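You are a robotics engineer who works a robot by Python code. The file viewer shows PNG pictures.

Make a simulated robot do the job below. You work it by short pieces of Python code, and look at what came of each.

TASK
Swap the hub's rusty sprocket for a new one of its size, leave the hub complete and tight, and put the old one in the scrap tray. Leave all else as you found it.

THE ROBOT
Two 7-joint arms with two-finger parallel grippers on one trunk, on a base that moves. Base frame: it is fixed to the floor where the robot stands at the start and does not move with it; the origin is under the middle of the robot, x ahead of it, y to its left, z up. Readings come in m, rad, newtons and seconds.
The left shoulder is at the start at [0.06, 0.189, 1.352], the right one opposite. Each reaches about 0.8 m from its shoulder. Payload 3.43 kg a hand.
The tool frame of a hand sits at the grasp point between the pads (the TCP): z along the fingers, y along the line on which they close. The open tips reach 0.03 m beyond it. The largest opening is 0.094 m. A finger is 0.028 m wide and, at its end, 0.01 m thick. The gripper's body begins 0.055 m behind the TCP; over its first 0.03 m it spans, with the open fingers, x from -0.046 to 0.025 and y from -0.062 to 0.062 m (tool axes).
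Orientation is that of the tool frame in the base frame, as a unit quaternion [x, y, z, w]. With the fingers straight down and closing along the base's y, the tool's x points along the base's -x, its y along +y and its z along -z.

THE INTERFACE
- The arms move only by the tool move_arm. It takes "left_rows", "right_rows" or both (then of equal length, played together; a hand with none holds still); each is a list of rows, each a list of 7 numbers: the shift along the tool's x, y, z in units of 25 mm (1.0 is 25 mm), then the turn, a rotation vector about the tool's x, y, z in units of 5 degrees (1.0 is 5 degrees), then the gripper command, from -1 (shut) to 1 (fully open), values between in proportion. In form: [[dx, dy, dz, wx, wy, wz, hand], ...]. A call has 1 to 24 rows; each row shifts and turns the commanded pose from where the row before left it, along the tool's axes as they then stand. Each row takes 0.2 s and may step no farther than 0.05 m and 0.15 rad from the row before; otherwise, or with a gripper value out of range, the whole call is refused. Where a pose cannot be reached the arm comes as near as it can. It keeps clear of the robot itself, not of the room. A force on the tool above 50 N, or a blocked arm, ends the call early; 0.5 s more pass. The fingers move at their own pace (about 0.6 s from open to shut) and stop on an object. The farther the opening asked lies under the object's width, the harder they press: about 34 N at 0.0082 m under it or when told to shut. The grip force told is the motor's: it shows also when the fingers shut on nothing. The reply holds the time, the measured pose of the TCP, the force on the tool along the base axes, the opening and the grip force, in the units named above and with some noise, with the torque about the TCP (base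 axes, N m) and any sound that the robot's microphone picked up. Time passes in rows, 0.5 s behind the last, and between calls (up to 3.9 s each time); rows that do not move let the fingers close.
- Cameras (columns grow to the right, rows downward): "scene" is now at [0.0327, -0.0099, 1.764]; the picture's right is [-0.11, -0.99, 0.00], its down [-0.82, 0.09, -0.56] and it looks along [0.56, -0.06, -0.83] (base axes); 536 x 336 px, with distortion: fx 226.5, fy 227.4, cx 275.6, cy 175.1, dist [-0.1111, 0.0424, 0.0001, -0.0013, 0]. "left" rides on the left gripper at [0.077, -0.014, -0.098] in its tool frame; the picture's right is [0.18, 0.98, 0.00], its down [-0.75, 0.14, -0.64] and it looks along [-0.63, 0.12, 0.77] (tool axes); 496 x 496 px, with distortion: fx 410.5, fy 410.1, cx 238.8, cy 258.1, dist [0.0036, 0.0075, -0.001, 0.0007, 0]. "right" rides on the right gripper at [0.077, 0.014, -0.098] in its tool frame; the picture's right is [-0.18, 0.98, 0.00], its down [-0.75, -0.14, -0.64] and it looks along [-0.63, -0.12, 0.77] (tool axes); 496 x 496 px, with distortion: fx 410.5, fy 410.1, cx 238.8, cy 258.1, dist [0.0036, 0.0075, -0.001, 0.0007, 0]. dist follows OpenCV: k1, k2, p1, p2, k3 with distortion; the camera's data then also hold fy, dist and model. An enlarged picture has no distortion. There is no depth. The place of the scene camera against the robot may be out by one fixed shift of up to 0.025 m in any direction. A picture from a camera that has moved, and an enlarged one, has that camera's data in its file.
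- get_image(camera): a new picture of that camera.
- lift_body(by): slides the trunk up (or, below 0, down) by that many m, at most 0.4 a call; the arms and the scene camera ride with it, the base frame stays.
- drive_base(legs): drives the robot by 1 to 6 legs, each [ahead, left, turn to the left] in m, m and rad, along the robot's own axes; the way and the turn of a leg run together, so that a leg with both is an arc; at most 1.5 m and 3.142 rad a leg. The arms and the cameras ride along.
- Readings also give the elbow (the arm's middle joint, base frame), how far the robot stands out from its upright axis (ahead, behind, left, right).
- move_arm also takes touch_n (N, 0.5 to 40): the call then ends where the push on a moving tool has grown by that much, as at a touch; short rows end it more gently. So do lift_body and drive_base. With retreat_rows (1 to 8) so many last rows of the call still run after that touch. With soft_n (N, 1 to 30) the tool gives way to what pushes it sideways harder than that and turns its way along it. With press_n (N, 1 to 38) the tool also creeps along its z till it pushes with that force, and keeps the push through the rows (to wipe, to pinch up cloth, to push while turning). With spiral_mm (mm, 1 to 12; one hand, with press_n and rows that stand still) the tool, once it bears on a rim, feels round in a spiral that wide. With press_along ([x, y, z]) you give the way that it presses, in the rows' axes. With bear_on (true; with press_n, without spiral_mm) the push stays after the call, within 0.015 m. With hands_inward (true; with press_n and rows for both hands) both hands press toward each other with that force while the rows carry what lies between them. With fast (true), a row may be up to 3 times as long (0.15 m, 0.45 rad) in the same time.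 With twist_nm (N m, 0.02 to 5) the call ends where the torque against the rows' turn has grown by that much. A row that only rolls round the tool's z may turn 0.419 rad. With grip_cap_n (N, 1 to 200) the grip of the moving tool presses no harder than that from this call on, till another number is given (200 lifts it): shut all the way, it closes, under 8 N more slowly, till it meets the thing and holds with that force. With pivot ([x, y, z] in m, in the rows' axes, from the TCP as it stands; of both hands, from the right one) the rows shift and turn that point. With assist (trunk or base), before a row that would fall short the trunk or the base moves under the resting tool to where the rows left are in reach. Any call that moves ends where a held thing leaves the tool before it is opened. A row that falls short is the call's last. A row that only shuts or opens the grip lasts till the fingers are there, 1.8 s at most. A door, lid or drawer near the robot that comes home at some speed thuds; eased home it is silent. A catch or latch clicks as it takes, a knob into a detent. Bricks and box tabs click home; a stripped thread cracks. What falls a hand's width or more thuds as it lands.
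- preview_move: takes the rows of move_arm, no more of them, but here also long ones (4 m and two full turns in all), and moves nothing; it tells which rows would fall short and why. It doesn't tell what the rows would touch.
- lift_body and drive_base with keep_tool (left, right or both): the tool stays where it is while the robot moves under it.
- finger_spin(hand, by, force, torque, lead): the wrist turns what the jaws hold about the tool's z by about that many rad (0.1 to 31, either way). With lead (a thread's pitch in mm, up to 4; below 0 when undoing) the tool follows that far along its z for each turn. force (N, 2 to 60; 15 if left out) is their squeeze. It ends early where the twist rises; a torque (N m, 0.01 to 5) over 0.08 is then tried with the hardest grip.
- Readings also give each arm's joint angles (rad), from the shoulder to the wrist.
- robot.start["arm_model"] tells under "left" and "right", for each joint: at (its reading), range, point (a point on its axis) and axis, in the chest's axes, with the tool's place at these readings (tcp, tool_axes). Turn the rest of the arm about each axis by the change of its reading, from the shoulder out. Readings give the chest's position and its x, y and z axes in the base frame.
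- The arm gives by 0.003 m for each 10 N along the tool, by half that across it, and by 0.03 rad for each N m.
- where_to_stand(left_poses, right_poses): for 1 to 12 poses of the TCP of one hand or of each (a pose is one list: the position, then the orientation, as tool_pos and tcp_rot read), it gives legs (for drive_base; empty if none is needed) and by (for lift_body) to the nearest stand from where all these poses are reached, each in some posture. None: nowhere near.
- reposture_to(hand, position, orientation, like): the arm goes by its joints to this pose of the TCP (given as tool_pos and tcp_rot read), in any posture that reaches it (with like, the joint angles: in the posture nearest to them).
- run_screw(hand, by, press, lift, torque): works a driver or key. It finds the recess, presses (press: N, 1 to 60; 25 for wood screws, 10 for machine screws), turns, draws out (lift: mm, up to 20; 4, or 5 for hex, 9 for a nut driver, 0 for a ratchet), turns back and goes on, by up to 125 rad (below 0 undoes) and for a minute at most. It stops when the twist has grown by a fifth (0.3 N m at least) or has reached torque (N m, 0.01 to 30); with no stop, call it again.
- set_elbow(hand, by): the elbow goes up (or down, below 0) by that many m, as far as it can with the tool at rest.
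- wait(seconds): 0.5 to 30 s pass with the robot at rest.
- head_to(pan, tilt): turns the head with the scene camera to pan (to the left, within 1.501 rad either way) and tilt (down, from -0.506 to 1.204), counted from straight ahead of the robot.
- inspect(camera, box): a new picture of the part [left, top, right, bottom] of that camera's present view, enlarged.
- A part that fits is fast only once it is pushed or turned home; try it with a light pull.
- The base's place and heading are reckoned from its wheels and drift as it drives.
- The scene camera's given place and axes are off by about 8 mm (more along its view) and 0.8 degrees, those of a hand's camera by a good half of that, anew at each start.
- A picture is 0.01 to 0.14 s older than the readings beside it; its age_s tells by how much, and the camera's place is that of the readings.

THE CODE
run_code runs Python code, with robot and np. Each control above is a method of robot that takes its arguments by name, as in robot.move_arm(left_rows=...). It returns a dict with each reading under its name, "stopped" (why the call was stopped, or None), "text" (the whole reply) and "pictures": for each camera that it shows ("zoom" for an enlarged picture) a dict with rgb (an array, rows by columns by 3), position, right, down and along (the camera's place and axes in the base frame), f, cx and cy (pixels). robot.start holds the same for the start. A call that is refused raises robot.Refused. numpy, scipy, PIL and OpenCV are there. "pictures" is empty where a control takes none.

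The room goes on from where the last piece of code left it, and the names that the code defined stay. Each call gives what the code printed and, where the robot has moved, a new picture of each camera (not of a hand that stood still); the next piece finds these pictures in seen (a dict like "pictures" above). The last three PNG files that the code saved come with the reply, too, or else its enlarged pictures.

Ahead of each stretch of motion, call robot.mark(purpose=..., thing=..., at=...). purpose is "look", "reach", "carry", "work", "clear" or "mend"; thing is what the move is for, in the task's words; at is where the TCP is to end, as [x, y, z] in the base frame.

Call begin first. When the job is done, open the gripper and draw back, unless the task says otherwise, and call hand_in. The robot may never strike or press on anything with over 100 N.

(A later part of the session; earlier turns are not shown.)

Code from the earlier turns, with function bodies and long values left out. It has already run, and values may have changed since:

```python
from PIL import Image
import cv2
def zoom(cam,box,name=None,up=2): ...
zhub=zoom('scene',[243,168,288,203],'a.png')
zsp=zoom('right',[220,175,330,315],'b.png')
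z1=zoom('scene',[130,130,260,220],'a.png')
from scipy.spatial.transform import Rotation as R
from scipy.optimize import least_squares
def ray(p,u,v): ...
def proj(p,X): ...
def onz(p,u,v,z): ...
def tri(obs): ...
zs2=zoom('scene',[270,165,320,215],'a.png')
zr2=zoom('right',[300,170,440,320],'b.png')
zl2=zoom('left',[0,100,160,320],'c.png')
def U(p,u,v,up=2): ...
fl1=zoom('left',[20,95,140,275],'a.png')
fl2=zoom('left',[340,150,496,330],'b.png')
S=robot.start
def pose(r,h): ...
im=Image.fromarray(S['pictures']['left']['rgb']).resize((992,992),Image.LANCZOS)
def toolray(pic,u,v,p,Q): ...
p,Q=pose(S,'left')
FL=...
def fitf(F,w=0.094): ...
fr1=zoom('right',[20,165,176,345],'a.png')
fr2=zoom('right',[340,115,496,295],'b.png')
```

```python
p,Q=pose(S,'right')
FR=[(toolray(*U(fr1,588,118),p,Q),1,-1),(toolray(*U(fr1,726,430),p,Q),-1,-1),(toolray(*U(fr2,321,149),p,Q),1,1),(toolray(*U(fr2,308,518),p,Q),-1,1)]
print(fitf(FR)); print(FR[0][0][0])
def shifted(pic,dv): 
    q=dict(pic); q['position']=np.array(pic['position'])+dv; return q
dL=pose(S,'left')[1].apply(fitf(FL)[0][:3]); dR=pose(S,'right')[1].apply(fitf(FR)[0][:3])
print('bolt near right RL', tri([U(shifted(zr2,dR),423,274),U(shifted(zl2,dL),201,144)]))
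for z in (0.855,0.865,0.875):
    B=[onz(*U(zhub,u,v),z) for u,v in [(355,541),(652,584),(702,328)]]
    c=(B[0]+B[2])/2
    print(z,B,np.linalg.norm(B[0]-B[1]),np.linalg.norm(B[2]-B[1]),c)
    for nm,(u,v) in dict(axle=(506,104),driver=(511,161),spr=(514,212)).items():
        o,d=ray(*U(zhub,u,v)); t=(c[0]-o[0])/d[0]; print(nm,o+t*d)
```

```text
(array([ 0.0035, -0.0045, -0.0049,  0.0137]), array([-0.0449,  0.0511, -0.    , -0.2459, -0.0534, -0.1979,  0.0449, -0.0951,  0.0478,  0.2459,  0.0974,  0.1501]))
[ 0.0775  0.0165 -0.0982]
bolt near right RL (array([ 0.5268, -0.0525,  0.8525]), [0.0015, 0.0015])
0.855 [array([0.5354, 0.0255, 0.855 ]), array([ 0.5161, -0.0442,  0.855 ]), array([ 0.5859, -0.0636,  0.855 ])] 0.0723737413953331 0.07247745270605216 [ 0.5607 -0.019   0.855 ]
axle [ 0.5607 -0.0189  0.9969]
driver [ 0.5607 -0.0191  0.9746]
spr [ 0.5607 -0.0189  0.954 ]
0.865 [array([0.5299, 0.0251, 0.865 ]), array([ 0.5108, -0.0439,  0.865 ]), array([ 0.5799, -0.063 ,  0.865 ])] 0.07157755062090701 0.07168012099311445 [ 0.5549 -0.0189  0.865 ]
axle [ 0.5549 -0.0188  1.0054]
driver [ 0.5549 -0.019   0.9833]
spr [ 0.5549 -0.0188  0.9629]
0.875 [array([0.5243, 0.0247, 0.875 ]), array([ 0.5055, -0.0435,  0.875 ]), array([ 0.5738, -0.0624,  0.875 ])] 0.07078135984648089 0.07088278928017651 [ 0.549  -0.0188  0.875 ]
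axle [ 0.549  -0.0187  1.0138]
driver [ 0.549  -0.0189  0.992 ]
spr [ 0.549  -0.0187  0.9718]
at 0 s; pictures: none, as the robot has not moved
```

```python
from scipy.spatial.transform import Slerp
DOWN=R.from_quat([0,1,0,0])
def yawQ(deg): return R.from_euler('z',deg,degrees=True)*DOWN
def yawof(Q): 
    y=Q.apply([0,1,0]); return np.degrees(np.arctan2(-y[0],y[1]))
def g(w): return float(np.clip(2*w/0.094-1,-1,1))
last=S
grip={'left':1.0,'right':1.0}
def smooth_path(pts,rad=0.04):
    pts=[np.array(p,float) for p in pts]; out=[pts[0]]
    for i in range(1,len(pts)-1):
        a,b,c=pts[i-1],pts[i],pts[i+1]
        ra=min(rad,np.linalg.norm(b-a)/2); rc=min(rad,np.linalg.norm(c-b)/2)
        A=b+(a-b)/np.linalg.norm(a-b)*ra; C=b+(c-b)/np.linalg.norm(c-b)*rc
        for t in np.linspace(0,1,12): out.append((1-t)**2*A+2*t*(1-t)*b+t*t*C)
    out.append(pts[-1]); out=np.array(out)
    s=np.r_[0,np.cumsum(np.linalg.norm(np.diff(out,axis=0),axis=1))]
    return out,s
def mkrows(h,pts,Q1=None,n=None,g1=None,rad=0.04,rspan=(0,1),gspan=(0,1),v=0.022,start=None):
    p0,Q0=pose(last,h) if start is None else start
    if Q1 is None: Q1=Q0
    g0=grip[h]; g1=g0 if g1 is None else g1
    P,s=smooth_path([p0]+list(pts),rad)
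    ang=(Q0.inv()*Q1).magnitude()
    if n is None: n=int(np.clip(max(np.ceil(s[-1]/v),np.ceil(ang/0.08/(rspan[1]-rspan[0])),3),1,24))
    sl=Slerp([0,1],R.concatenate([Q0,Q1]))
    rows=[];pp,QQ=p0,Q0
    for i in range(1,n+1):
        t=i/n; u=t*t*(3-2*t)
        p=np.array([np.interp(u*s[-1],s,P[:,k]) for k in range(3)])
        Q=sl(float(np.clip((u-rspan[0])/(rspan[1]-rspan[0]),0,1)))
        gg=g0+(g1-g0)*float(np.clip((u-gspan[0])/(gspan[1]-gspan[0]),0,1))
        rows.append([float(x) for x in list(QQ.inv().apply(p-pp)/0.025)+list(np.degrees((QQ.inv()*Q).as_rotvec())/5)+[gg]])
        pp,QQ=p,Q
    return rows
def rep(r,h):
    p,Q=pose(r,h)
    print(h,'t',r['clock'],'stop:',r['stopped'],'pos',p,'yaw %.2f'%yawof(Q),'z-axis',Q.apply([0,0,1]),'F',r[h+'_force'],'T',r[h+'_torque'],'w',r[h+'_gripper_width'],'gf',r[h+'_gripper_force'])
def run(h,rows,**kw):
    global last
    r=robot.move_arm(**{h+'_rows':rows},**kw); last=r; grip[h]=rows[-1][6]; rep(r,h); return r
def go(h,pts,Q1=None,kw={},**k): return run(h,mkrows(h,pts,Q1,**k),**kw)
tgt=[0.535,-0.012,1.085]
rows=mkrows('left',[tgt],yawQ(-15))
print(robot.preview_move(left_rows=rows)['text'])
```

```text
every row is in reach
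at 0 s; pictures: scene
```

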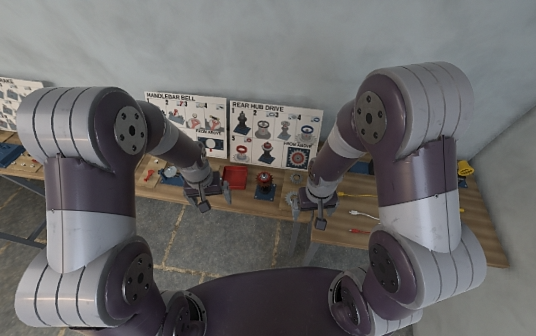

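```python
def rect(pic,c,z,half=0.045,n=900):
    # top view: image up = +x, image left = +y
    a=np.linspace(half,-half,n); X,Y=np.meshgrid(c[0]+a,c[1]+a,indexing='ij')
    uv=proj(pic,np.stack([X.ravel(),Y.ravel(),np.full(X.size,z)],1)).reshape(n,n,2).astype(np.float32)
    return cv2.remap(pic['rgb'],uv[...,0],uv[...,1],cv2.INTER_CUBIC)
def grid(im,half=0.045,step=0.01):
    im=im.copy(); n=im.shape[0]
    for k in np.arange(-int(half/step),int(half/step)+1):
        x=int(round((n-1)/2*(1+k*step/half))); col=(0,255,0) if k==0 else (90,160,90)
        ov=im.copy(); cv2.line(ov,(x,0),(x,n),col,1); cv2.line(ov,(0,x),(n,x),col,1); im=cv2.addWeighted(ov,0.5,im,0.5,0)
    return im
Image.fromarray(grid(rect(zhub,[0.5607,-0.019],0.9746))).save('a.png')
Image.fromarray(grid(rect(zhub,[0.5607,-0.019],0.954))).save('b.png')
c=onz(*U(shifted(zsp,dR),502,327),0.872); print(c)
Image.fromarray(grid(rect(shifted(zsp,dR),c,0.872))).save('c.png')
```

```text
[ 0.5072 -0.1503  0.872 ]
at 0 s; pictures: a.png, b.png, c.png
```

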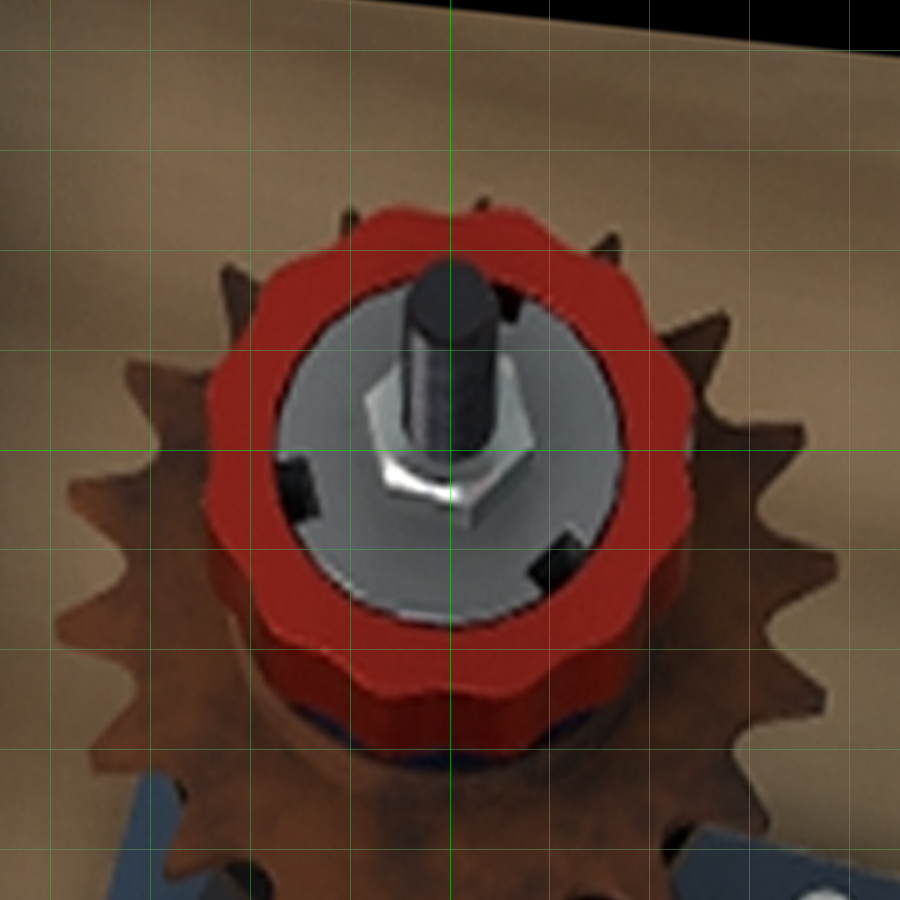

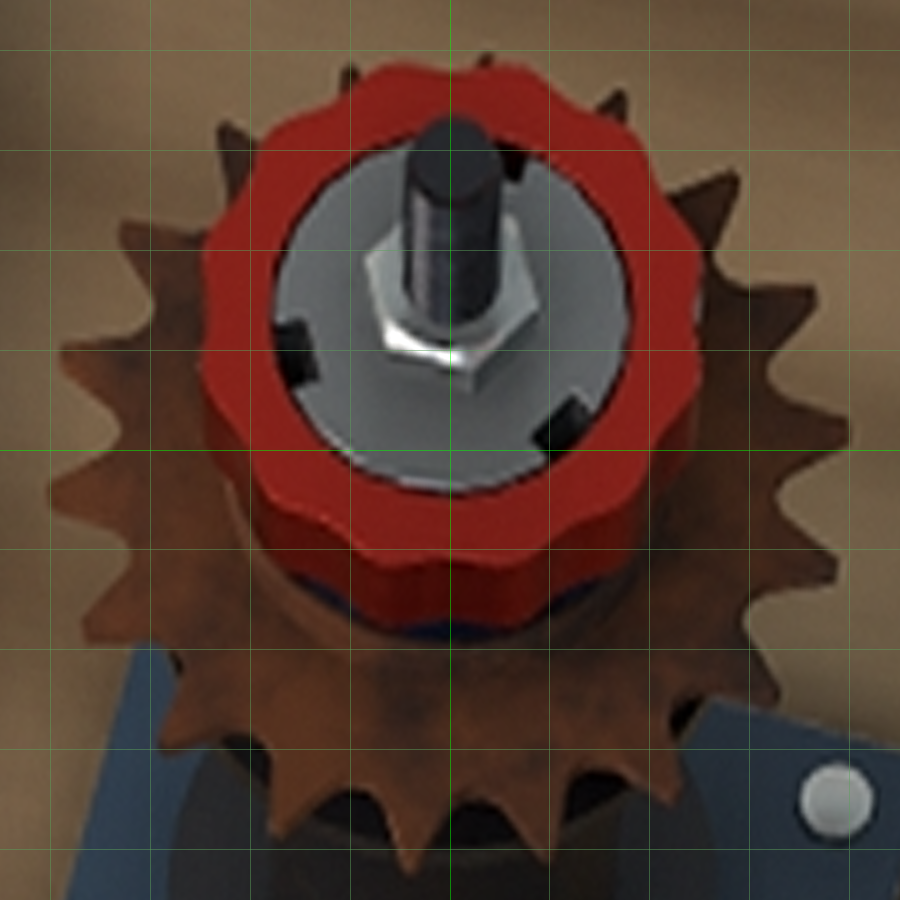

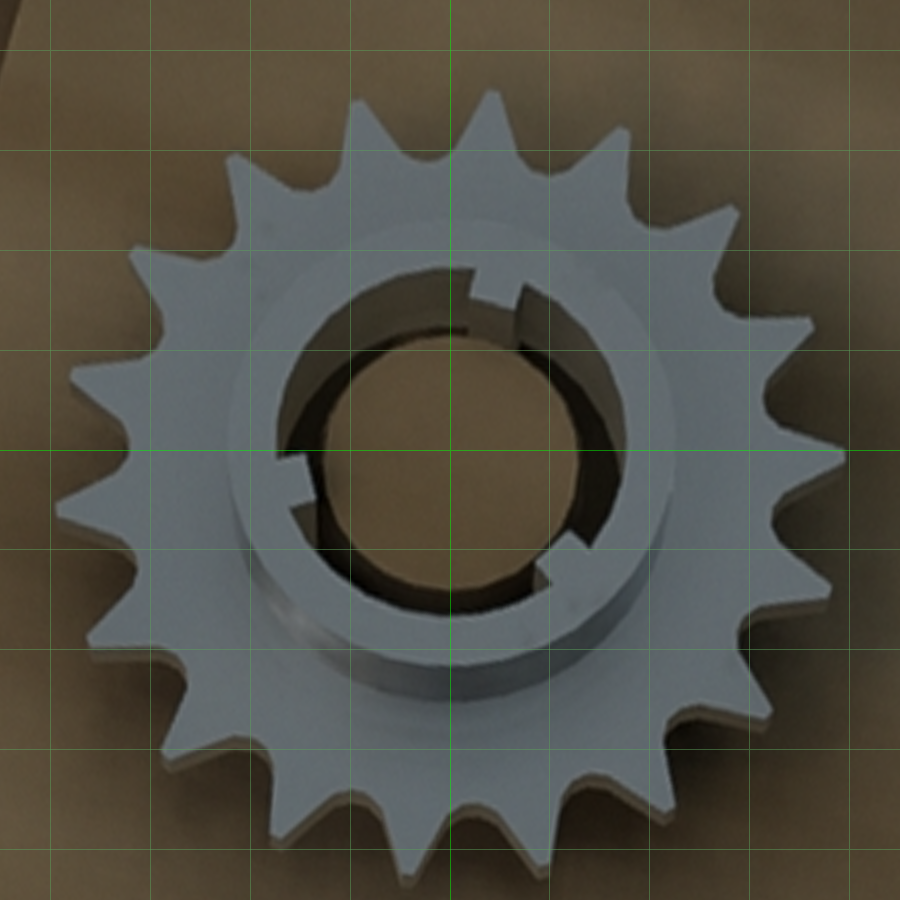

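```python
robot.mark(purpose='reach',thing='red lock ring on the hub',at=[0.568,-0.026,0.995])
r=go('left',[[0.555,-0.014,1.13],[0.565,-0.024,1.075]],yawQ(0),rad=0.1)
L1=r
```

```text
left t 3.7 stop: None pos [ 0.5638 -0.0234  1.0763] yaw -0.00 z-axis [ 0.  0. -1.] F [-0.1, 0.0, 0.5] T [0.02, -0.03, -0.01] w 0.0938 gf 0.0
at 4 s; pictures: scene, left
```

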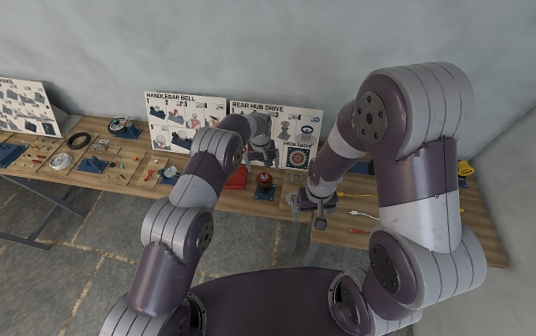

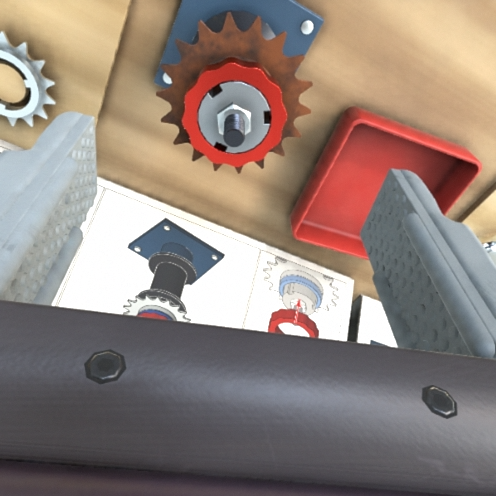

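```python
l1a=zoom('left',[145,0,330,185],'a.png')
l1b=zoom('left',[260,90,496,330],'b.png')
s1=zoom('scene',[235,140,295,205],'c.png')
l1=seen['left']
print({k:v for k,v in l1.items() if k!='rgb'});print({k:v for k,v in l1a.items() if k!='rgb'})
print(L1['text'])
r=robot.get_image(camera='left'); print(r.keys(), r['text'])
```

```text
{'position': array([ 0.4866, -0.0397,  1.174 ]), 'right': array([-0.185 ,  0.9828, -0.0003]), 'down': array([0.7525, 0.1419, 0.6432]), 'along': array([ 0.6321,  0.1188, -0.7657]), 'f': 410.5, 'cx': 238.8, 'cy': 258.1, 'fy': 410.1, 'dist': array([ 0.0036,  0.0075, -0.001 ,  0.0007,  0.    ]), 'model': 'radial', 'age_s': 0.097}
{'position': array([ 0.4866, -0.0397,  1.174 ]), 'right': array([-0.185 ,  0.9828, -0.0003]), 'down': array([0.7525, 0.1419, 0.6432]), 'along': array([ 0.6321,  0.1188, -0.7657]), 'f': 1101.7, 'cx': 251.6, 'cy': 691.1, 'age_s': 0.097}
clock: 3.7
left_tool_pos: [0.5638, -0.0234, 1.0763]
left_tcp_rot: [0.0, 1.0, 0.0, 0.0]
left_force: [-0.1, 0.0, 0.5]
left_torque: [0.02, -0.03, -0.01]
left_gripper_width: 0.0938
left_gripper_force: 0.0
left_joint angles: [-0.4, 1.196, 0.098, 0.935, 0.0, 0.911, 0.4]
left_elbow: [0.3456, 0.0683, 1.4215]
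right_tool_pos: [0.314, -0.1548, 1.1584]
right_tcp_rot: [0.0, 1.0, 0.0, -0.001]
right_force: [1.3, 0.1, -0.3]
right_torque: [0.01, -0.02, -0.02]
right_gripper_width: 0.0939
right_gripper_force: 0.1
right_joint angles: [-0.136, 0.173, 0.456, 2.241, 0.0, 0.272, 0.136]
right_elbow: [0.2056, -0.1681, 1.6183]
left joints allow a turn about the tool's z of: [3.316, -2.618]
trunk travel left (down, up): [-0.924, 0.066]
robot x, y, heading: [-0.001, 0.001, 0.006]
stands out: [0.616, 0.23, 0.274, 0.263]
chest position: [0.0021, -0.0005, 1.3512]
chest axes: [[1.0, 0.0, -0.0019], [0.0, 1.0, 0.0006], [0.0019, -0.0006, 1.0]]
head pan, tilt: [-0.108, 0.976]
dict_keys(['stopped', 'text', 'taken', 'pictures']) taken
at 4 s; pictures: a.png, b.png, c.png
```

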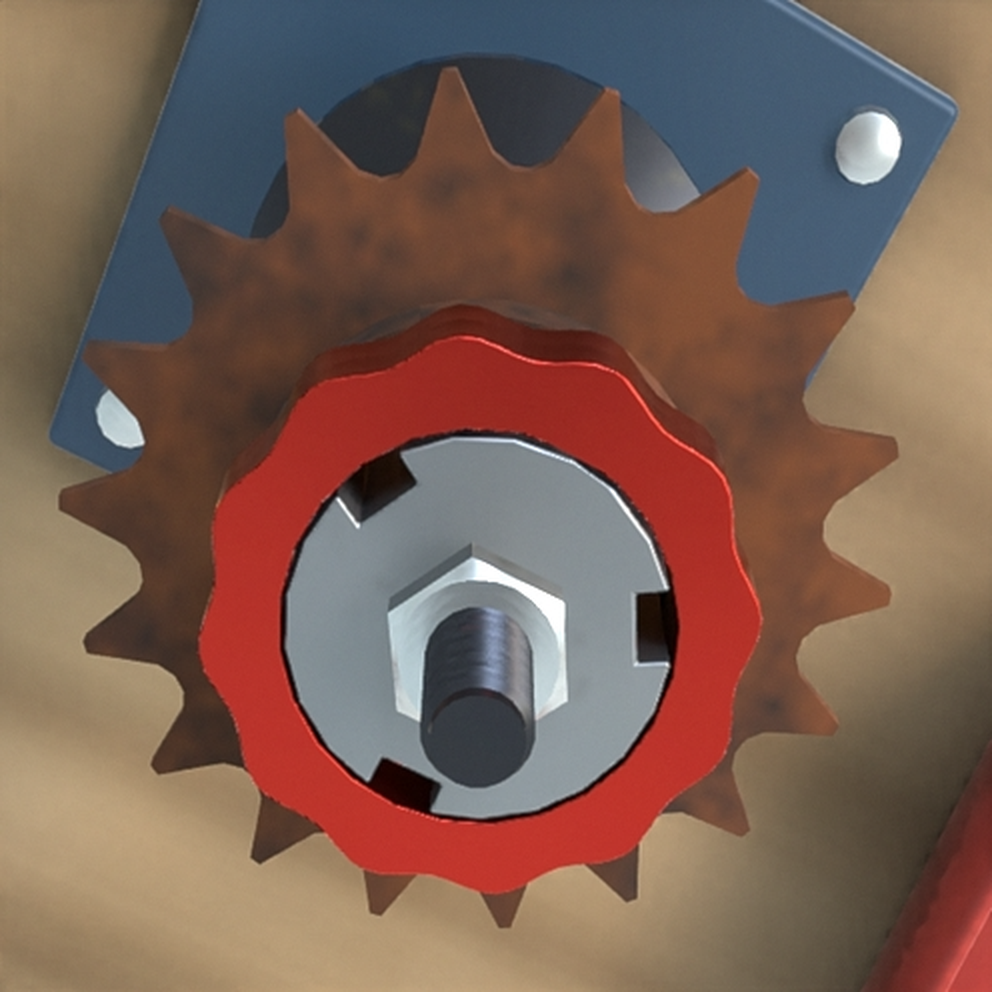

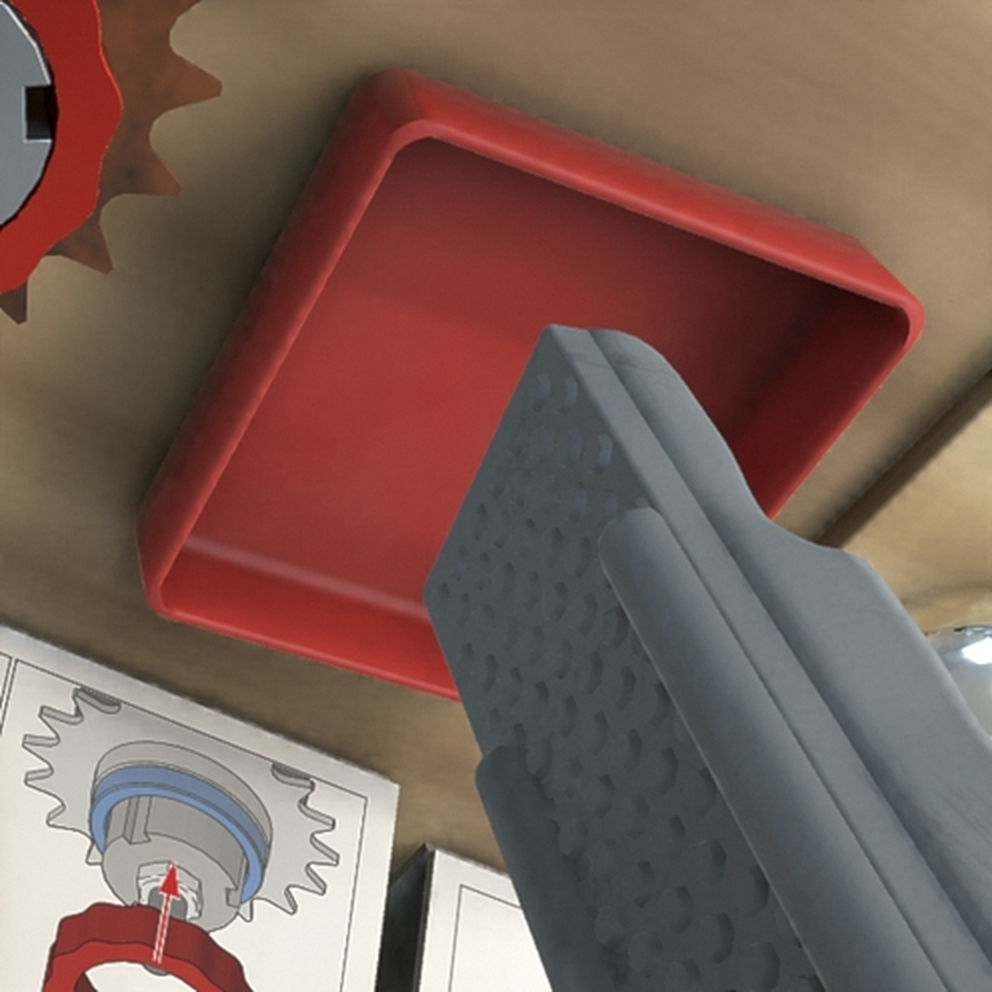

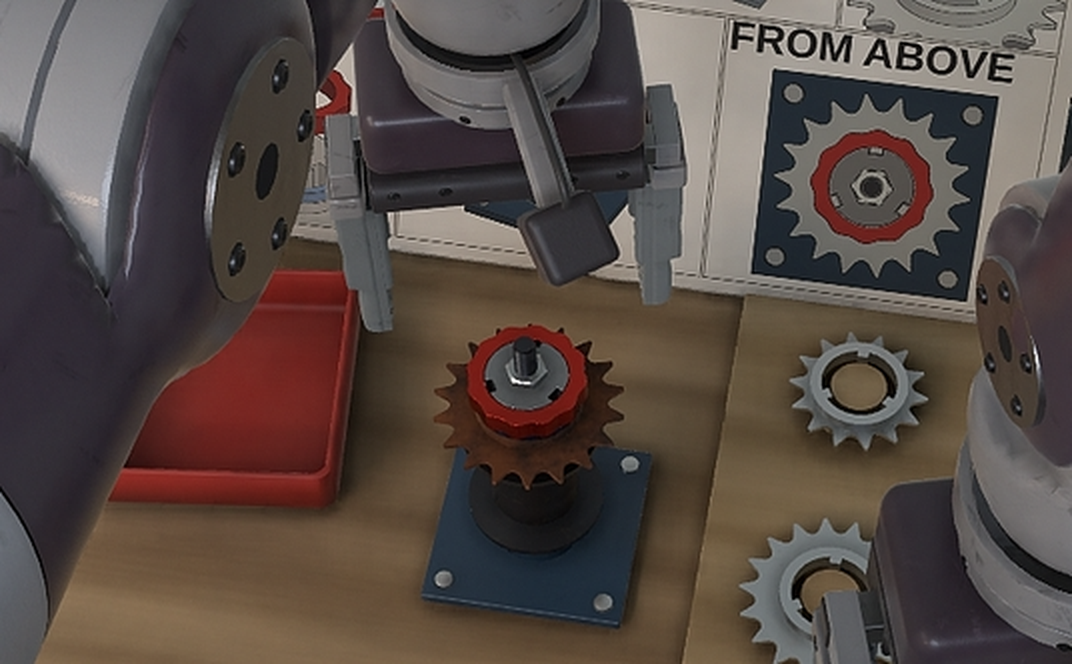

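```python
def camR(p): return R.from_matrix(np.stack([p['right'],p['down'],p['along']],1))
def camintool(pic,r,h):
    p,Q=pose(r,h); return Q.inv().apply(pic['position']-p),(Q.inv()*camR(pic)).as_matrix().T.ravel()
for h in ('left','right'):
    print(h,'start',*camintool(S['pictures'][h],S,h))
    pic=robot.get_image(camera=h)['pictures'][h]
    print(h,'now  ',*camintool(pic,L1,h))
print(L1['pictures'].keys())
for k,v in L1['pictures'].items(): print(k,v['position'],v['along'])
AM=S['arm_model']
def fk(r,h):
    m=AM[h]; q=np.array(r[h+'_joint angles'])-m['at']
    p=np.array(m['tcp']); A=R.from_matrix(np.array(m['tool_axes']).T)
    for i in range(6,-1,-1):
        Ri=R.from_rotvec(np.array(m['axis'][i])*q[i]); c=np.array(m['point'][i]); p=Ri.apply(p-c)+c; A=Ri*A
    C=R.from_matrix(np.array(r['chest axes']).T)
    return C.apply(p)+r['chest position'],C*A
for r_ in (S,L1):
    for h in ('left','right'):
        p,Q=fk(r_,h); print(h,p,Q.as_quat(),r_[h+'_tool_pos'])
```

```text
left start [ 0.0769 -0.0133 -0.0973] [ 0.1836  0.983   0.0017 -0.7542  0.142  -0.6411 -0.6304  0.1164  0.7675]
left now   [ 0.0772 -0.0163 -0.0977] [ 0.185   0.9827  0.0003 -0.7525  0.1419 -0.6432 -0.6321  0.1188  0.7657]
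right start [ 0.0775  0.0165 -0.0982] [-0.1838  0.983  -0.0005 -0.7531 -0.1411 -0.6426 -0.6317 -0.1177  0.7662]
right now   [ 0.0778  0.0156 -0.0978] [-0.1848  0.9828 -0.     -0.7542 -0.1418 -0.6411 -0.6301 -0.1184  0.7675]
dict_keys([])
left [0.3871 0.1443 1.1666] [-0.0005  1.     -0.0006  0.0012] [0.3876, 0.1442, 1.1658]
right [ 0.3129 -0.1545  1.1598] [-0.      1.     -0.0001 -0.0002] [0.3146, -0.1546, 1.1586]
left [ 0.5626 -0.0239  1.0763] [-0.0001  1.     -0.0001  0.0004] [0.5638, -0.0234, 1.0763]
right [ 0.3126 -0.1546  1.1595] [-0.      1.      0.0002 -0.0005] [0.314, -0.1548, 1.1584]
at 4 s; pictures: none, as the robot has not moved
```

```python
NOM={'left':(np.array([0.077,-0.0145,-0.0977]),R.from_matrix(np.array([[0.1843,0.9829,0.0003],[-0.7535,0.1417,-0.642],[-0.631,0.118,0.7667]]).T)),
     'right':(np.array([0.077,0.0145,-0.0977]),R.from_matrix(np.array([[-0.1843,0.9829,0.0003],[-0.7535,-0.1417,-0.642],[-0.631,-0.118,0.7667]]).T)),
     'scene':(np.zeros(3),R.identity())}
stands={'L0':('left',)+pose(S,'left'),'R0':('right',)+pose(S,'right'),'L1':('left',)+pose(L1,'left'),
        'S0':('scene',zhub['position'],camR(zhub))}
OBS=[]
def ob(st,pic,name,u,v,up=2,sig=1.5):
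    _,uu,vv=U(pic,u,v,up); OBS.append((st,name,(uu-pic['cx'])/pic['f'],(vv-pic['cy'])/pic['f'],sig/up/pic['f']))
for st,pic,nm,u,v in [('S0',zhub,'bNL',355,541),('S0',zhub,'bNR',652,584),('S0',zhub,'bFR',702,328),('R0',zr2,'bNR',423,275),('R0',zr2,'bFR',318,582),
  ('L0',fl1,'bNR',191,204),('L1',l1a,'bNL',869,149),('L1',l1a,'bFR',124,418),
  ('S0',zhub,'axle',506,106),('L1',l1a,'axle',477,738),
  ('S0',zs2,'brdNL',319,581),('R0',zr2,'brdNL',267,42),('S0',zs2,'brdFL',407,50),('R0',zsp,'brdFL',661,956),
  ('L0',zl2,'ibc',918,942),('L1',l1b,'ibc',399,785),('S0',z1,'ibc',806,236),
  ('L0',zl2,'ibf',879,946),('L1',l1b,'ibf',366,797),('L0',zl2,'ibv',573,858),('L1',l1b,'ibv',12,657),
  ('S0',zs2,'small',555,158),('R0',zsp,'small',411,809)]:
    ob(st,pic,nm,u,v,sig=2)
# teeth of the old sprocket, index k: angle = ph+20k ; k=9 is the tooth toward the robot
for k,(u,v) in zip([9,8,7,6,5,4,3,2,-2,-3,-4,-5,-6,-7,-8],[(512,371),(449,363),(396,334),(358,293),(337,245),(340,192),(363,143),(404,102),(630,100),(669,139),(691,188),(692,241),(671,290),(630,332),(575,360)]):
    ob('S0',zhub,('old',k),u,v,sig=2.5)
for k,(u,v) in zip(range(9,9-18,-1),[(450,69),(614,91),(754,172),(851,301),(898,447),(890,596),(837,727),(745,833),(633,899),(505,927),(376,913),(256,860),(155,768),(85,645),(60,501),(87,351),(163,215),(293,113)]):
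    ob('L1',l1a,('old',k),u,v)
for st,pic,sx,sy,u,v in [('L0',fl1,1,-1,572,116),('L0',fl1,-1,-1,593,545),('L0',fl2,1,1,400,101),('L0',fl2,-1,1,232,463),('R0',fr1,1,-1,588,118),('R0',fr1,-1,-1,726,430),('R0',fr2,1,1,321,149),('R0',fr2,-1,1,308,518)]:
    ob(st,pic,('fing',sx,sy,0.0939),u,v,sig=4)
PAR=dict(hx=0.568,hy=-0.026,zs=0.95,rt=0.04,ph=-6.,za=0.995,zb=0.853,rb=0.051,pb=-15.5,fw=0.0137,fz=0.03,fy=0.0,zd=0.972,nx=0.51,ny=-0.15,nz=0.866,nph=-6.)
PRI=dict(fz=(0.03,0.0005),fy=(0,0.0005),zd=(0.972,0.1),nx=(0.51,0.1),ny=(-0.15,0.1),nz=(0.866,0.1),nph=(-6,10))
def model(nm,P):
    if isinstance(nm,tuple):
        if nm[0]=='old': a=np.radians(P['ph']+20*nm[1]); return np.array([P['hx']+P['rt']*np.cos(a),P['hy']+P['rt']*np.sin(a),P['zs']])
        if nm[0]=='new': a=np.radians(P['nph']+20*nm[1]); return np.array([P['nx']+P['rt']*np.cos(a),P['ny']+P['rt']*np.sin(a),P['nz']])
        if nm[0]=='fing': return np.array([nm[1]*P['fw'],nm[2]*(nm[3]/2+P['fy']),P['fz']])
    if nm=='axle': return np.array([P['hx'],P['hy'],P['za']])
    if nm=='drv': return np.array([P['hx'],P['hy'],P['zd']])
    if nm in('bNL','bNR','bFR','bFL'):
        a=np.radians(P['pb']+dict(bNL=135,bNR=225,bFR=315,bFL=45)[nm]); return np.array([P['hx']+P['rb']*np.cos(a),P['hy']+P['rb']*np.sin(a),P['zb']])
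    return None
CAL={};SP={};PTS={}
def BA(verbose=True):
    pk=list(PAR); free=sorted({o[1] for o in OBS if model(o[1],PAR) is None}); sk=list(stands); cams=['left','right','scene']
    x0=np.r_[[PAR[k] for k in pk],np.zeros(18),np.zeros(6*len(sk)),np.array([PTS.get(f,[0.6,0,0.86]) for f in free]).ravel()]
    def unpack(x):
        P=dict(zip(pk,x)); i=len(pk); C={}
        for c in cams: C[c]=(NOM[c][0]+x[i:i+3],R.from_rotvec(x[i+3:i+6])*NOM[c][1]); i+=6
        T={}
        for s in sk: T[s]=(stands[s][1]+x[i:i+3],R.from_rotvec(x[i+3:i+6])*stands[s][2]); i+=6
        F={f:x[i+3*j:i+3*j+3] for j,f in enumerate(free)}
        return P,C,T,F
    def res(x):
        P,C,T,F=unpack(x); out=[]
        Cm={c:(C[c][0],C[c][1].as_matrix()) for c in C}; Tm={s:(T[s][0],T[s][1].as_matrix()) for s in T}
        for st,nm,a,b,sg in OBS:
            X=F[nm] if nm in F else model(nm,P)
            if not(isinstance(nm,tuple) and nm[0]=='fing'): X=(X-Tm[st][0])@Tm[st][1]
            c=Cm[stands[st][0]]; X=(X-c[0])@c[1]
            out+=[(X[0]/X[2]-a)/sg,(X[1]/X[2]-b)/sg]
        i=len(pk)
        for c in cams:
            out+=list(x[i:i+3]/(0.015 if c=='scene' else 0.005))+list(x[i+3:i+6]/(0.014 if c=='scene' else 0.008)); i+=6
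        for s in sk: out+=list(x[i:i+3]/0.0004)+list(x[i+3:i+6]/0.001); i+=6
        for k,(m,s) in PRI.items(): out.append((P[k]-m)/s)
        return np.array(out)
    s=least_squares(res,x0,x_scale='jac',loss='soft_l1',f_scale=2)
    P,C,T,F=unpack(s.x); PAR.update(P); CAL.update(C); SP.update(T); PTS.update(F)
    sd=np.sqrt(np.diag(np.linalg.pinv(s.jac.T@s.jac)))
    if verbose:
        print({k:(round(float(P[k]),4),round(float(sd[i]),4)) for i,k in enumerate(pk)})
        i=len(pk)
        for c in cams: print(c,s.x[i:i+3],np.degrees(s.x[i+3:i+6]),'sd',sd[i:i+3],np.degrees(sd[i+3:i+6])); i+=6
        for st in sk: print(st,s.x[i:i+6]); i+=6
        print(F)
        e=np.linalg.norm(s.fun[:2*len(OBS)].reshape(-1,2),axis=1); print('rms',np.sqrt(np.mean(e**2)),[(OBS[j][0],OBS[j][1],round(e[j],1)) for j in np.argsort(-e)[:6]])
BA()
def cal(pic,h,pq):
    p,Q=pq; t,C=CAL[h]; M=(Q*C).as_matrix(); q=dict(pic); q['position']=p+Q.apply(t); q['right'],q['down'],q['along']=M[:,0],M[:,1],M[:,2]; return q
def calS(pic,st): return cal(pic,stands[st][0],SP[st])
```

```text
{'hx': (0.5751, 0.0013), 'hy': (-0.0236, 0.0005), 'zs': (0.9411, 0.0024), 'rt': (0.0424, 0.0004), 'ph': (13.4468, 0.1691), 'za': (0.9858, 0.0022), 'zb': (0.8516, 0.0023), 'rb': (0.0525, 0.0004), 'pb': (-14.375, 0.4363), 'fw': (0.0136, 0.0002), 'fz': (0.03, 0.0005), 'fy': (-0.0003, 0.0005), 'zd': (0.972, 0.1), 'nx': (0.51, 0.1), 'ny': (-0.15, 0.1), 'nz': (0.866, 0.1), 'nph': (-6.0, 10.0)}
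left [-0.0096  0.0011  0.0079] [-0.445  -0.3807  0.3811] sd [0.0009 0.0004 0.0014] [0.1072 0.1837 0.1402]
right [ 0.0048 -0.0038 -0.0034] [-0.222  -0.671  -0.5228] sd [0.001  0.0005 0.0015] [0.1722 0.1837 0.139 ]
scene [ 0.1033  0.0717 -0.0488] [ 5.3401 -5.0792 -9.6643] sd [0.0046 0.0083 0.007 ] [0.4757 0.2333 0.6273]
L0 [ 0.0001  0.0003  0.0001  0.0009 -0.0006  0.0004]
R0 [ 0.0004 -0.0002  0.0001 -0.0001 -0.0002  0.0004]
L1 [-0.0006 -0.0001 -0.0003 -0.0002  0.0006 -0.0016]
S0 [-0.     -0.      0.      0.     -0.0001  0.0002]
{'brdFL': array([ 0.8702, -0.13  ,  0.6913]), 'brdNL': array([ 0.3852, -0.1018,  1.0065]), 'ibc': array([0.7632, 0.1346, 0.8558]), 'ibf': array([0.7605, 0.1228, 0.8644]), 'ibv': array([0.7361, 0.029 , 0.8614]), 'small': array([ 0.8649, -0.1994,  0.6244])}
rms 8.198947465234824 [('S0', 'ibc', np.float64(33.9)), ('S0', 'bNR', np.float64(25.7)), ('S0', 'bNL', np.float64(23.1)), ('S0', 'bFR', np.float64(18.3)), ('L1', 'bFR', np.float64(16.5)), ('S0', ('old', 2), np.float64(12.8))]
at 4 s; pictures: none, as the robot has not moved
```

```python
OBS[:]=[(o[0],('old',o[1][1]+1))+o[2:] if (o[0]=='L1' and isinstance(o[1],tuple) and o[1][0]=='old') else o for o in OBS]
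PAR.update(ph=-6.); PTS.clear()
BA()
c=[PAR['hx'],PAR['hy']]
Image.fromarray(grid(rect(calS(l1a,'L1'),c,PAR['zs']+0.0215))).save('a.png')
Image.fromarray(grid(rect(calS(zhub,'S0'),c,PAR['zs']+0.0215))).save('b.png')
```

```text
{'hx': (0.5694, 0.001), 'hy': (-0.0249, 0.0005), 'zs': (0.9549, 0.0018), 'rt': (0.0399, 0.0002), 'ph': (-5.9628, 0.1339), 'za': (0.9984, 0.0018), 'zb': (0.8578, 0.002), 'rb': (0.0507, 0.0003), 'pb': (-16.0317, 0.1938), 'fw': (0.0137, 0.0002), 'fz': (0.03, 0.0005), 'fy': (0.0002, 0.0005), 'zd': (0.972, 0.1), 'nx': (0.51, 0.1), 'ny': (-0.15, 0.1), 'nz': (0.866, 0.1), 'nph': (-6.0, 10.0)}
left [-0.0103  0.0011  0.0059] [-0.1724  0.1896  0.0179] sd [0.0008 0.0003 0.0014] [0.0928 0.1459 0.1142]
right [ 0.0053 -0.0039 -0.0052] [-0.383  -0.486  -0.3974] sd [0.0009 0.0005 0.0015] [0.1634 0.1612 0.1335]
scene [-0.0006 -0.0137  0.0144] [-0.3018  0.3052  0.3975] sd [0.003  0.0049 0.0039] [0.3004 0.1822 0.1796]
L0 [ 0.0001  0.      0.0003  0.0001 -0.001  -0.0001]
R0 [ 0.      0.0001  0.0001  0.0002 -0.0001  0.0001]
L1 [-0.0001 -0.0001 -0.0004 -0.0002  0.0012  0.0003]
S0 [ 0. -0. -0. -0.  0. -0.]
{'brdFL': array([ 0.6803, -0.1343,  0.8593]), 'brdNL': array([ 0.4733, -0.0755,  0.8564]), 'ibc': array([0.7593, 0.1346, 0.8547]), 'ibf': array([0.7566, 0.123 , 0.8633]), 'ibv': array([0.7331, 0.0292, 0.8608]), 'small': array([ 0.621 , -0.1779,  0.868 ])}
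rms 0.903029373684864 [('L0', 'ibf', np.float64(4.0)), ('L1', 'ibf', np.float64(2.0)), ('L1', ('old', -5), np.float64(2.0)), ('L1', ('old', 3), np.float64(1.6)), ('L1', ('old', 7), np.float64(1.4)), ('L1', ('old', -7), np.float64(1.3))]
at 4 s; pictures: a.png, b.png
```

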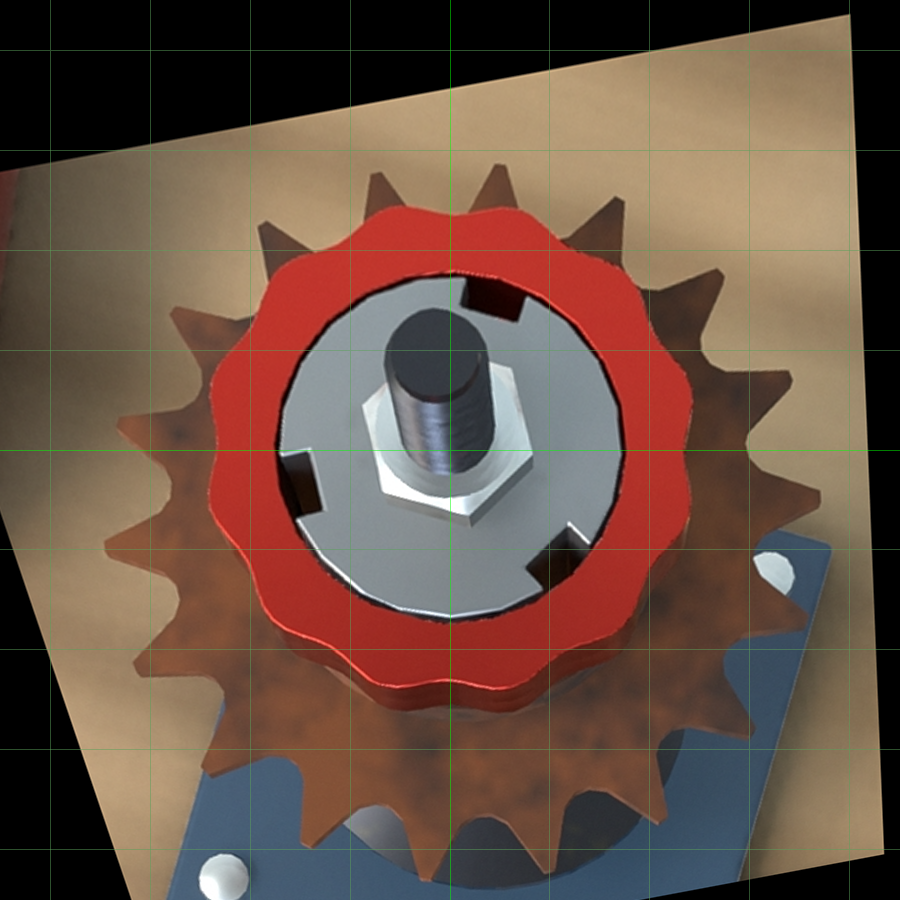

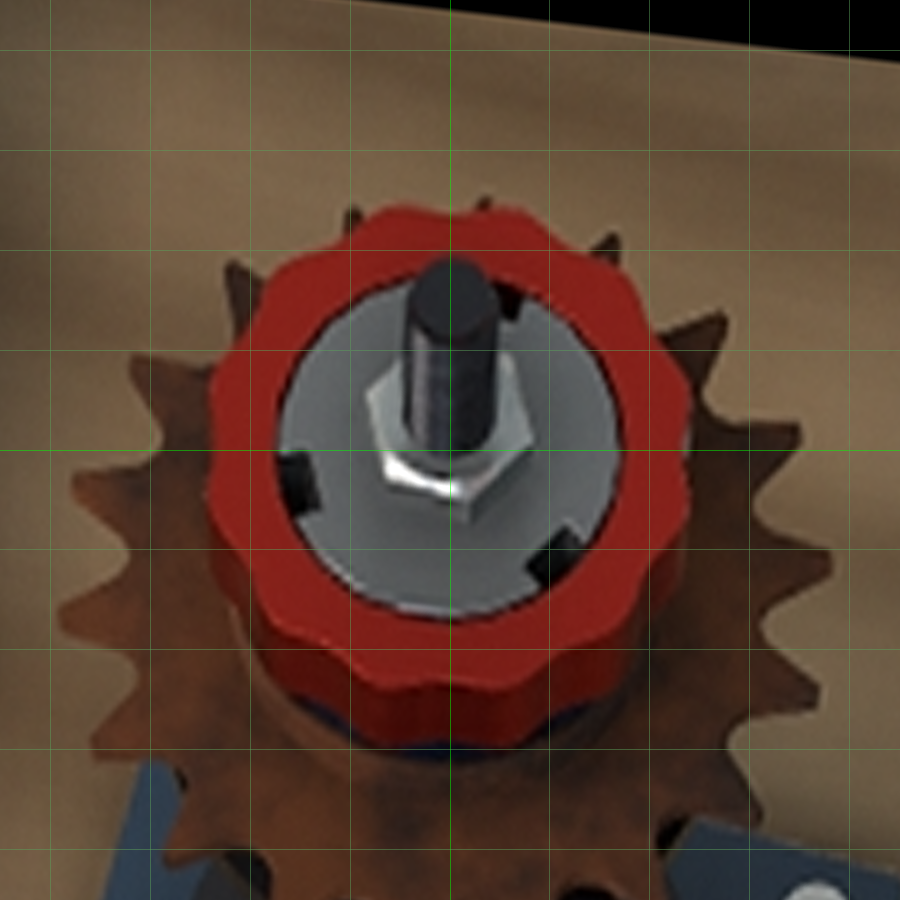

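```python
robot.mark(purpose='reach',thing='red lock ring on the hub',at=[0.5694,-0.0249,0.998])
r=go('left',[[0.5694,-0.0249,1.04],[0.5694,-0.0249,0.9985]],yawQ(0),g1=g(0.066),n=7)
L2=r
l2a=zoom('left',[60,60,420,400],'a.png')
s2=zoom('scene',[243,163,288,198],'b.png')
r2=zoom('right',[350,250,430,320],'c.png')
```

```text
left t 5.5 stop: None pos [ 0.5705 -0.0241  0.9986] yaw 0.00 z-axis [ 0.004  0.006 -1.   ] F [-0.4, -0.4, -0.5] T [0.0, 0.01, 0.02] w 0.0674 gf 0.0
at 6 s; pictures: scene, left, a.png, b.png, c.png
```

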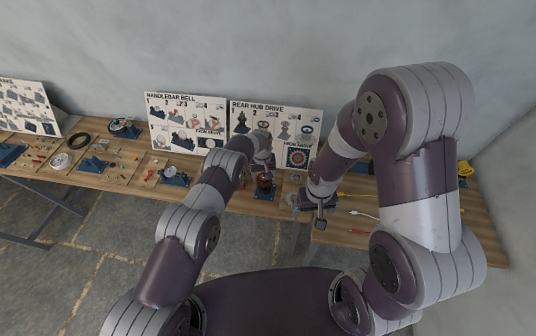

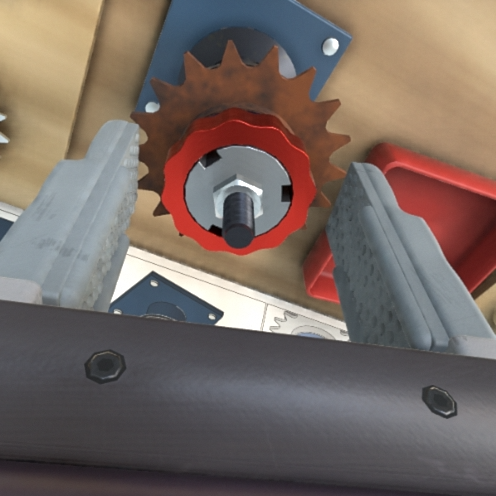

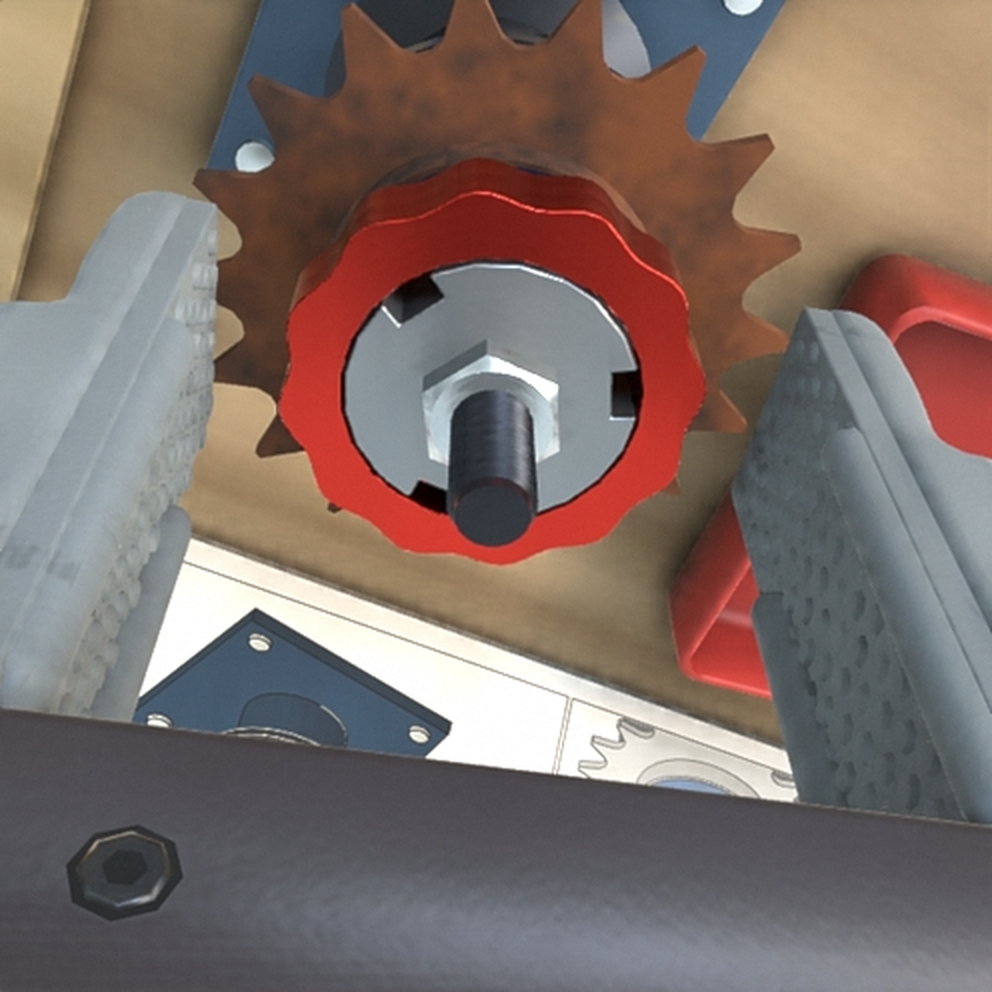

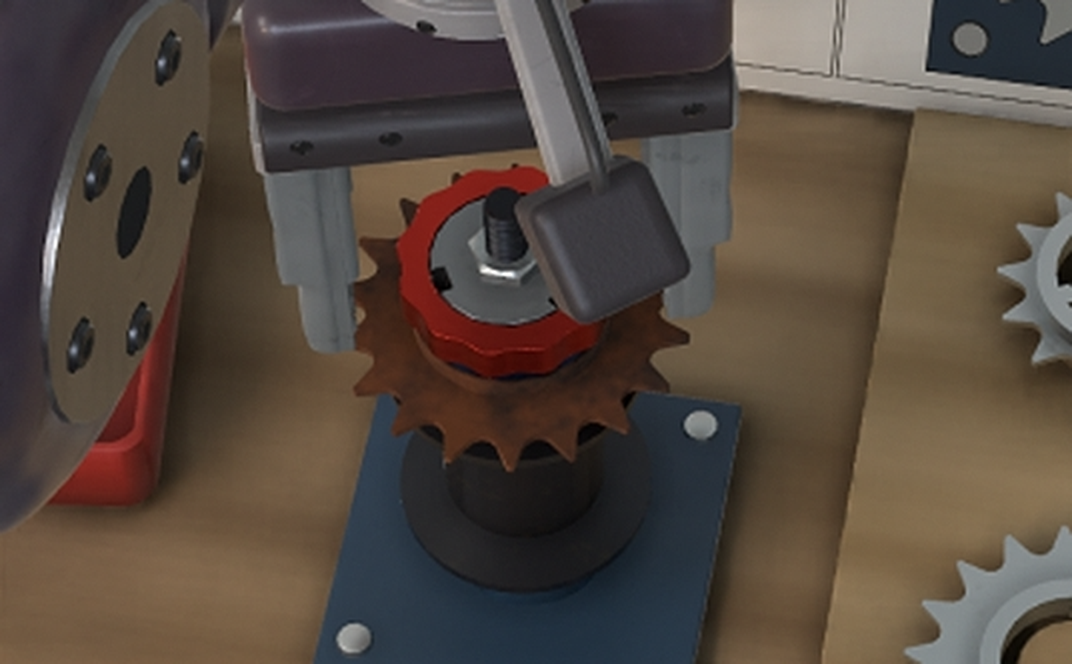

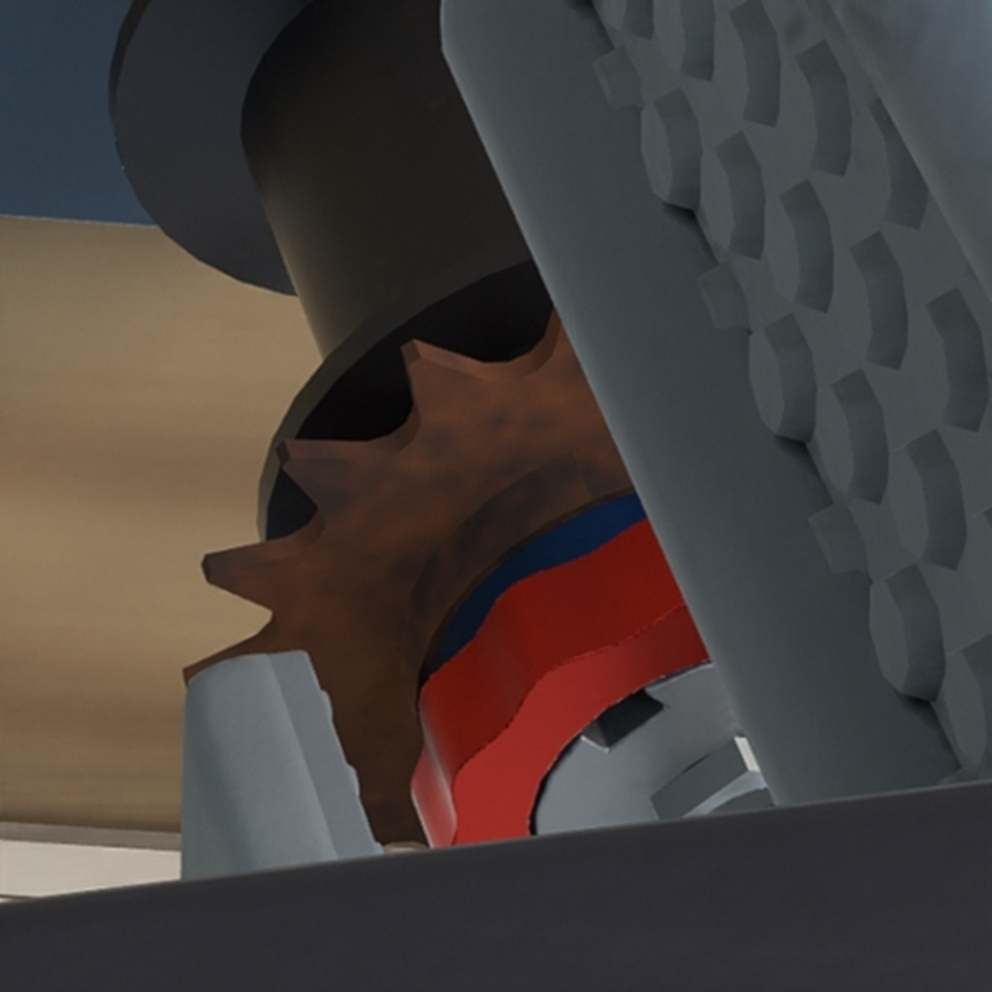

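```python
stands['L2']=('left',)+pose(L2,'left')
for k,(u,v) in {8:(702,50),7:(771,140),6:(800,243),4:(745,426),11:(347,8),12:(251,79),13:(196,177),16:(259,453)}.items(): ob('L2',l2a,('old',k),u,v)
ob('L2',l2a,'axle',491,513,sig=2); ob('L2',l2a,'bFR',254,160,sig=2); ob('L2',l2a,'ibv',570,697,sig=2)
for sx,sy,u,v in [(1,-1,217,204),(1,1,806,307),(-1,1,731,493)]: ob('L2',l2a,('fing',sx,sy,0.0674),u,v,sig=3)
for nm,a,b in [('g1a',(401,326),(359,527)),('g1b',(444,296),(416,483)),('g2a',(612,371),(636,592)),('g2b',(611,419),(636,664))]:
    ob('L2',l2a,nm,*a,sig=2); ob('L1',l1a,nm,*b,sig=2)
ob('R0',r2,'g1a',606,752,sig=6); ob('R0',r2,'g1b',665,708,sig=6)
BA()
c=[PAR['hx'],PAR['hy']]
p,Q=SP['L2']
print('hub at tip level in tool', Q.inv().apply(np.array([c[0],c[1],PAR['zs']+0.017])-p))
Image.fromarray(grid(rect(calS(l2a,'L2'),c,PAR['zs']+0.0218))).save('a.png')
X=p+Q.apply([0.0137,-0.0337,0.03]); print(proj(calS(r2,'R0'),X)*2)
```

```text
{'hx': (0.5703, 0.0009), 'hy': (-0.0248, 0.0003), 'zs': (0.9546, 0.0015), 'rt': (0.04, 0.0002), 'ph': (-5.9238, 0.1225), 'za': (0.9983, 0.0015), 'zb': (0.8576, 0.0017), 'rb': (0.0508, 0.0002), 'pb': (-16.0296, 0.1817), 'fw': (0.0137, 0.0002), 'fz': (0.03, 0.0005), 'fy': (0.0003, 0.0004), 'zd': (0.972, 0.1), 'nx': (0.51, 0.1), 'ny': (-0.15, 0.1), 'nz': (0.866, 0.1), 'nph': (-6.0, 10.0)}
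left [-0.0099  0.001   0.0058] [-0.1789  0.0981 -0.0184] sd [0.0007 0.0003 0.0013] [0.0782 0.1206 0.1069]
right [ 0.0057 -0.0038 -0.0055] [-0.3851 -0.5402 -0.3683] sd [0.0008 0.0004 0.0013] [0.1361 0.1417 0.1207]
scene [-0.0006 -0.0131  0.0129] [-0.2305  0.2934  0.3864] sd [0.0029 0.004  0.0037] [0.2472 0.1802 0.1752]
L0 [ 0.0001  0.0001  0.0003  0.0004 -0.0011 -0.    ]
R0 [ 0.0001  0.0001  0.0001  0.0003 -0.0002  0.    ]
L1 [ 0.0006  0.     -0.0005 -0.0001  0.0012  0.0003]
S0 [ 0. -0. -0. -0.  0. -0.]
L2 [-0.001  -0.0002  0.0001 -0.0004  0.      0.    ]
{'brdFL': array([ 0.6816, -0.1344,  0.8589]), 'brdNL': array([ 0.4738, -0.0755,  0.8563]), 'g1a': array([ 0.5627, -0.0366,  0.9769]), 'g1b': array([ 0.5581, -0.0324,  0.9771]), 'g2a': array([ 0.5635, -0.0123,  0.9776]), 'g2b': array([ 0.5697, -0.0108,  0.9777]), 'ibc': array([0.7603, 0.135 , 0.855 ]), 'ibf': array([0.7576, 0.1234, 0.8635]), 'ibv': array([0.7338, 0.0295, 0.8614]), 'small': array([ 0.6222, -0.1782,  0.8675])}
rms 0.8396785438747543 [('L0', 'ibf', np.float64(4.0)), ('L1', 'ibf', np.float64(2.0)), ('L1', ('old', -5), np.float64(2.0)), ('L1', ('old', 3), np.float64(1.6)), ('L2', 'axle', np.float64(1.6)), ('L1', ('old', -7), np.float64(1.4))]
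hub at tip level in tool [-0.0006 -0.0006  0.027 ]
[[314.574 653.699]]
at 6 s; pictures: a.png
```

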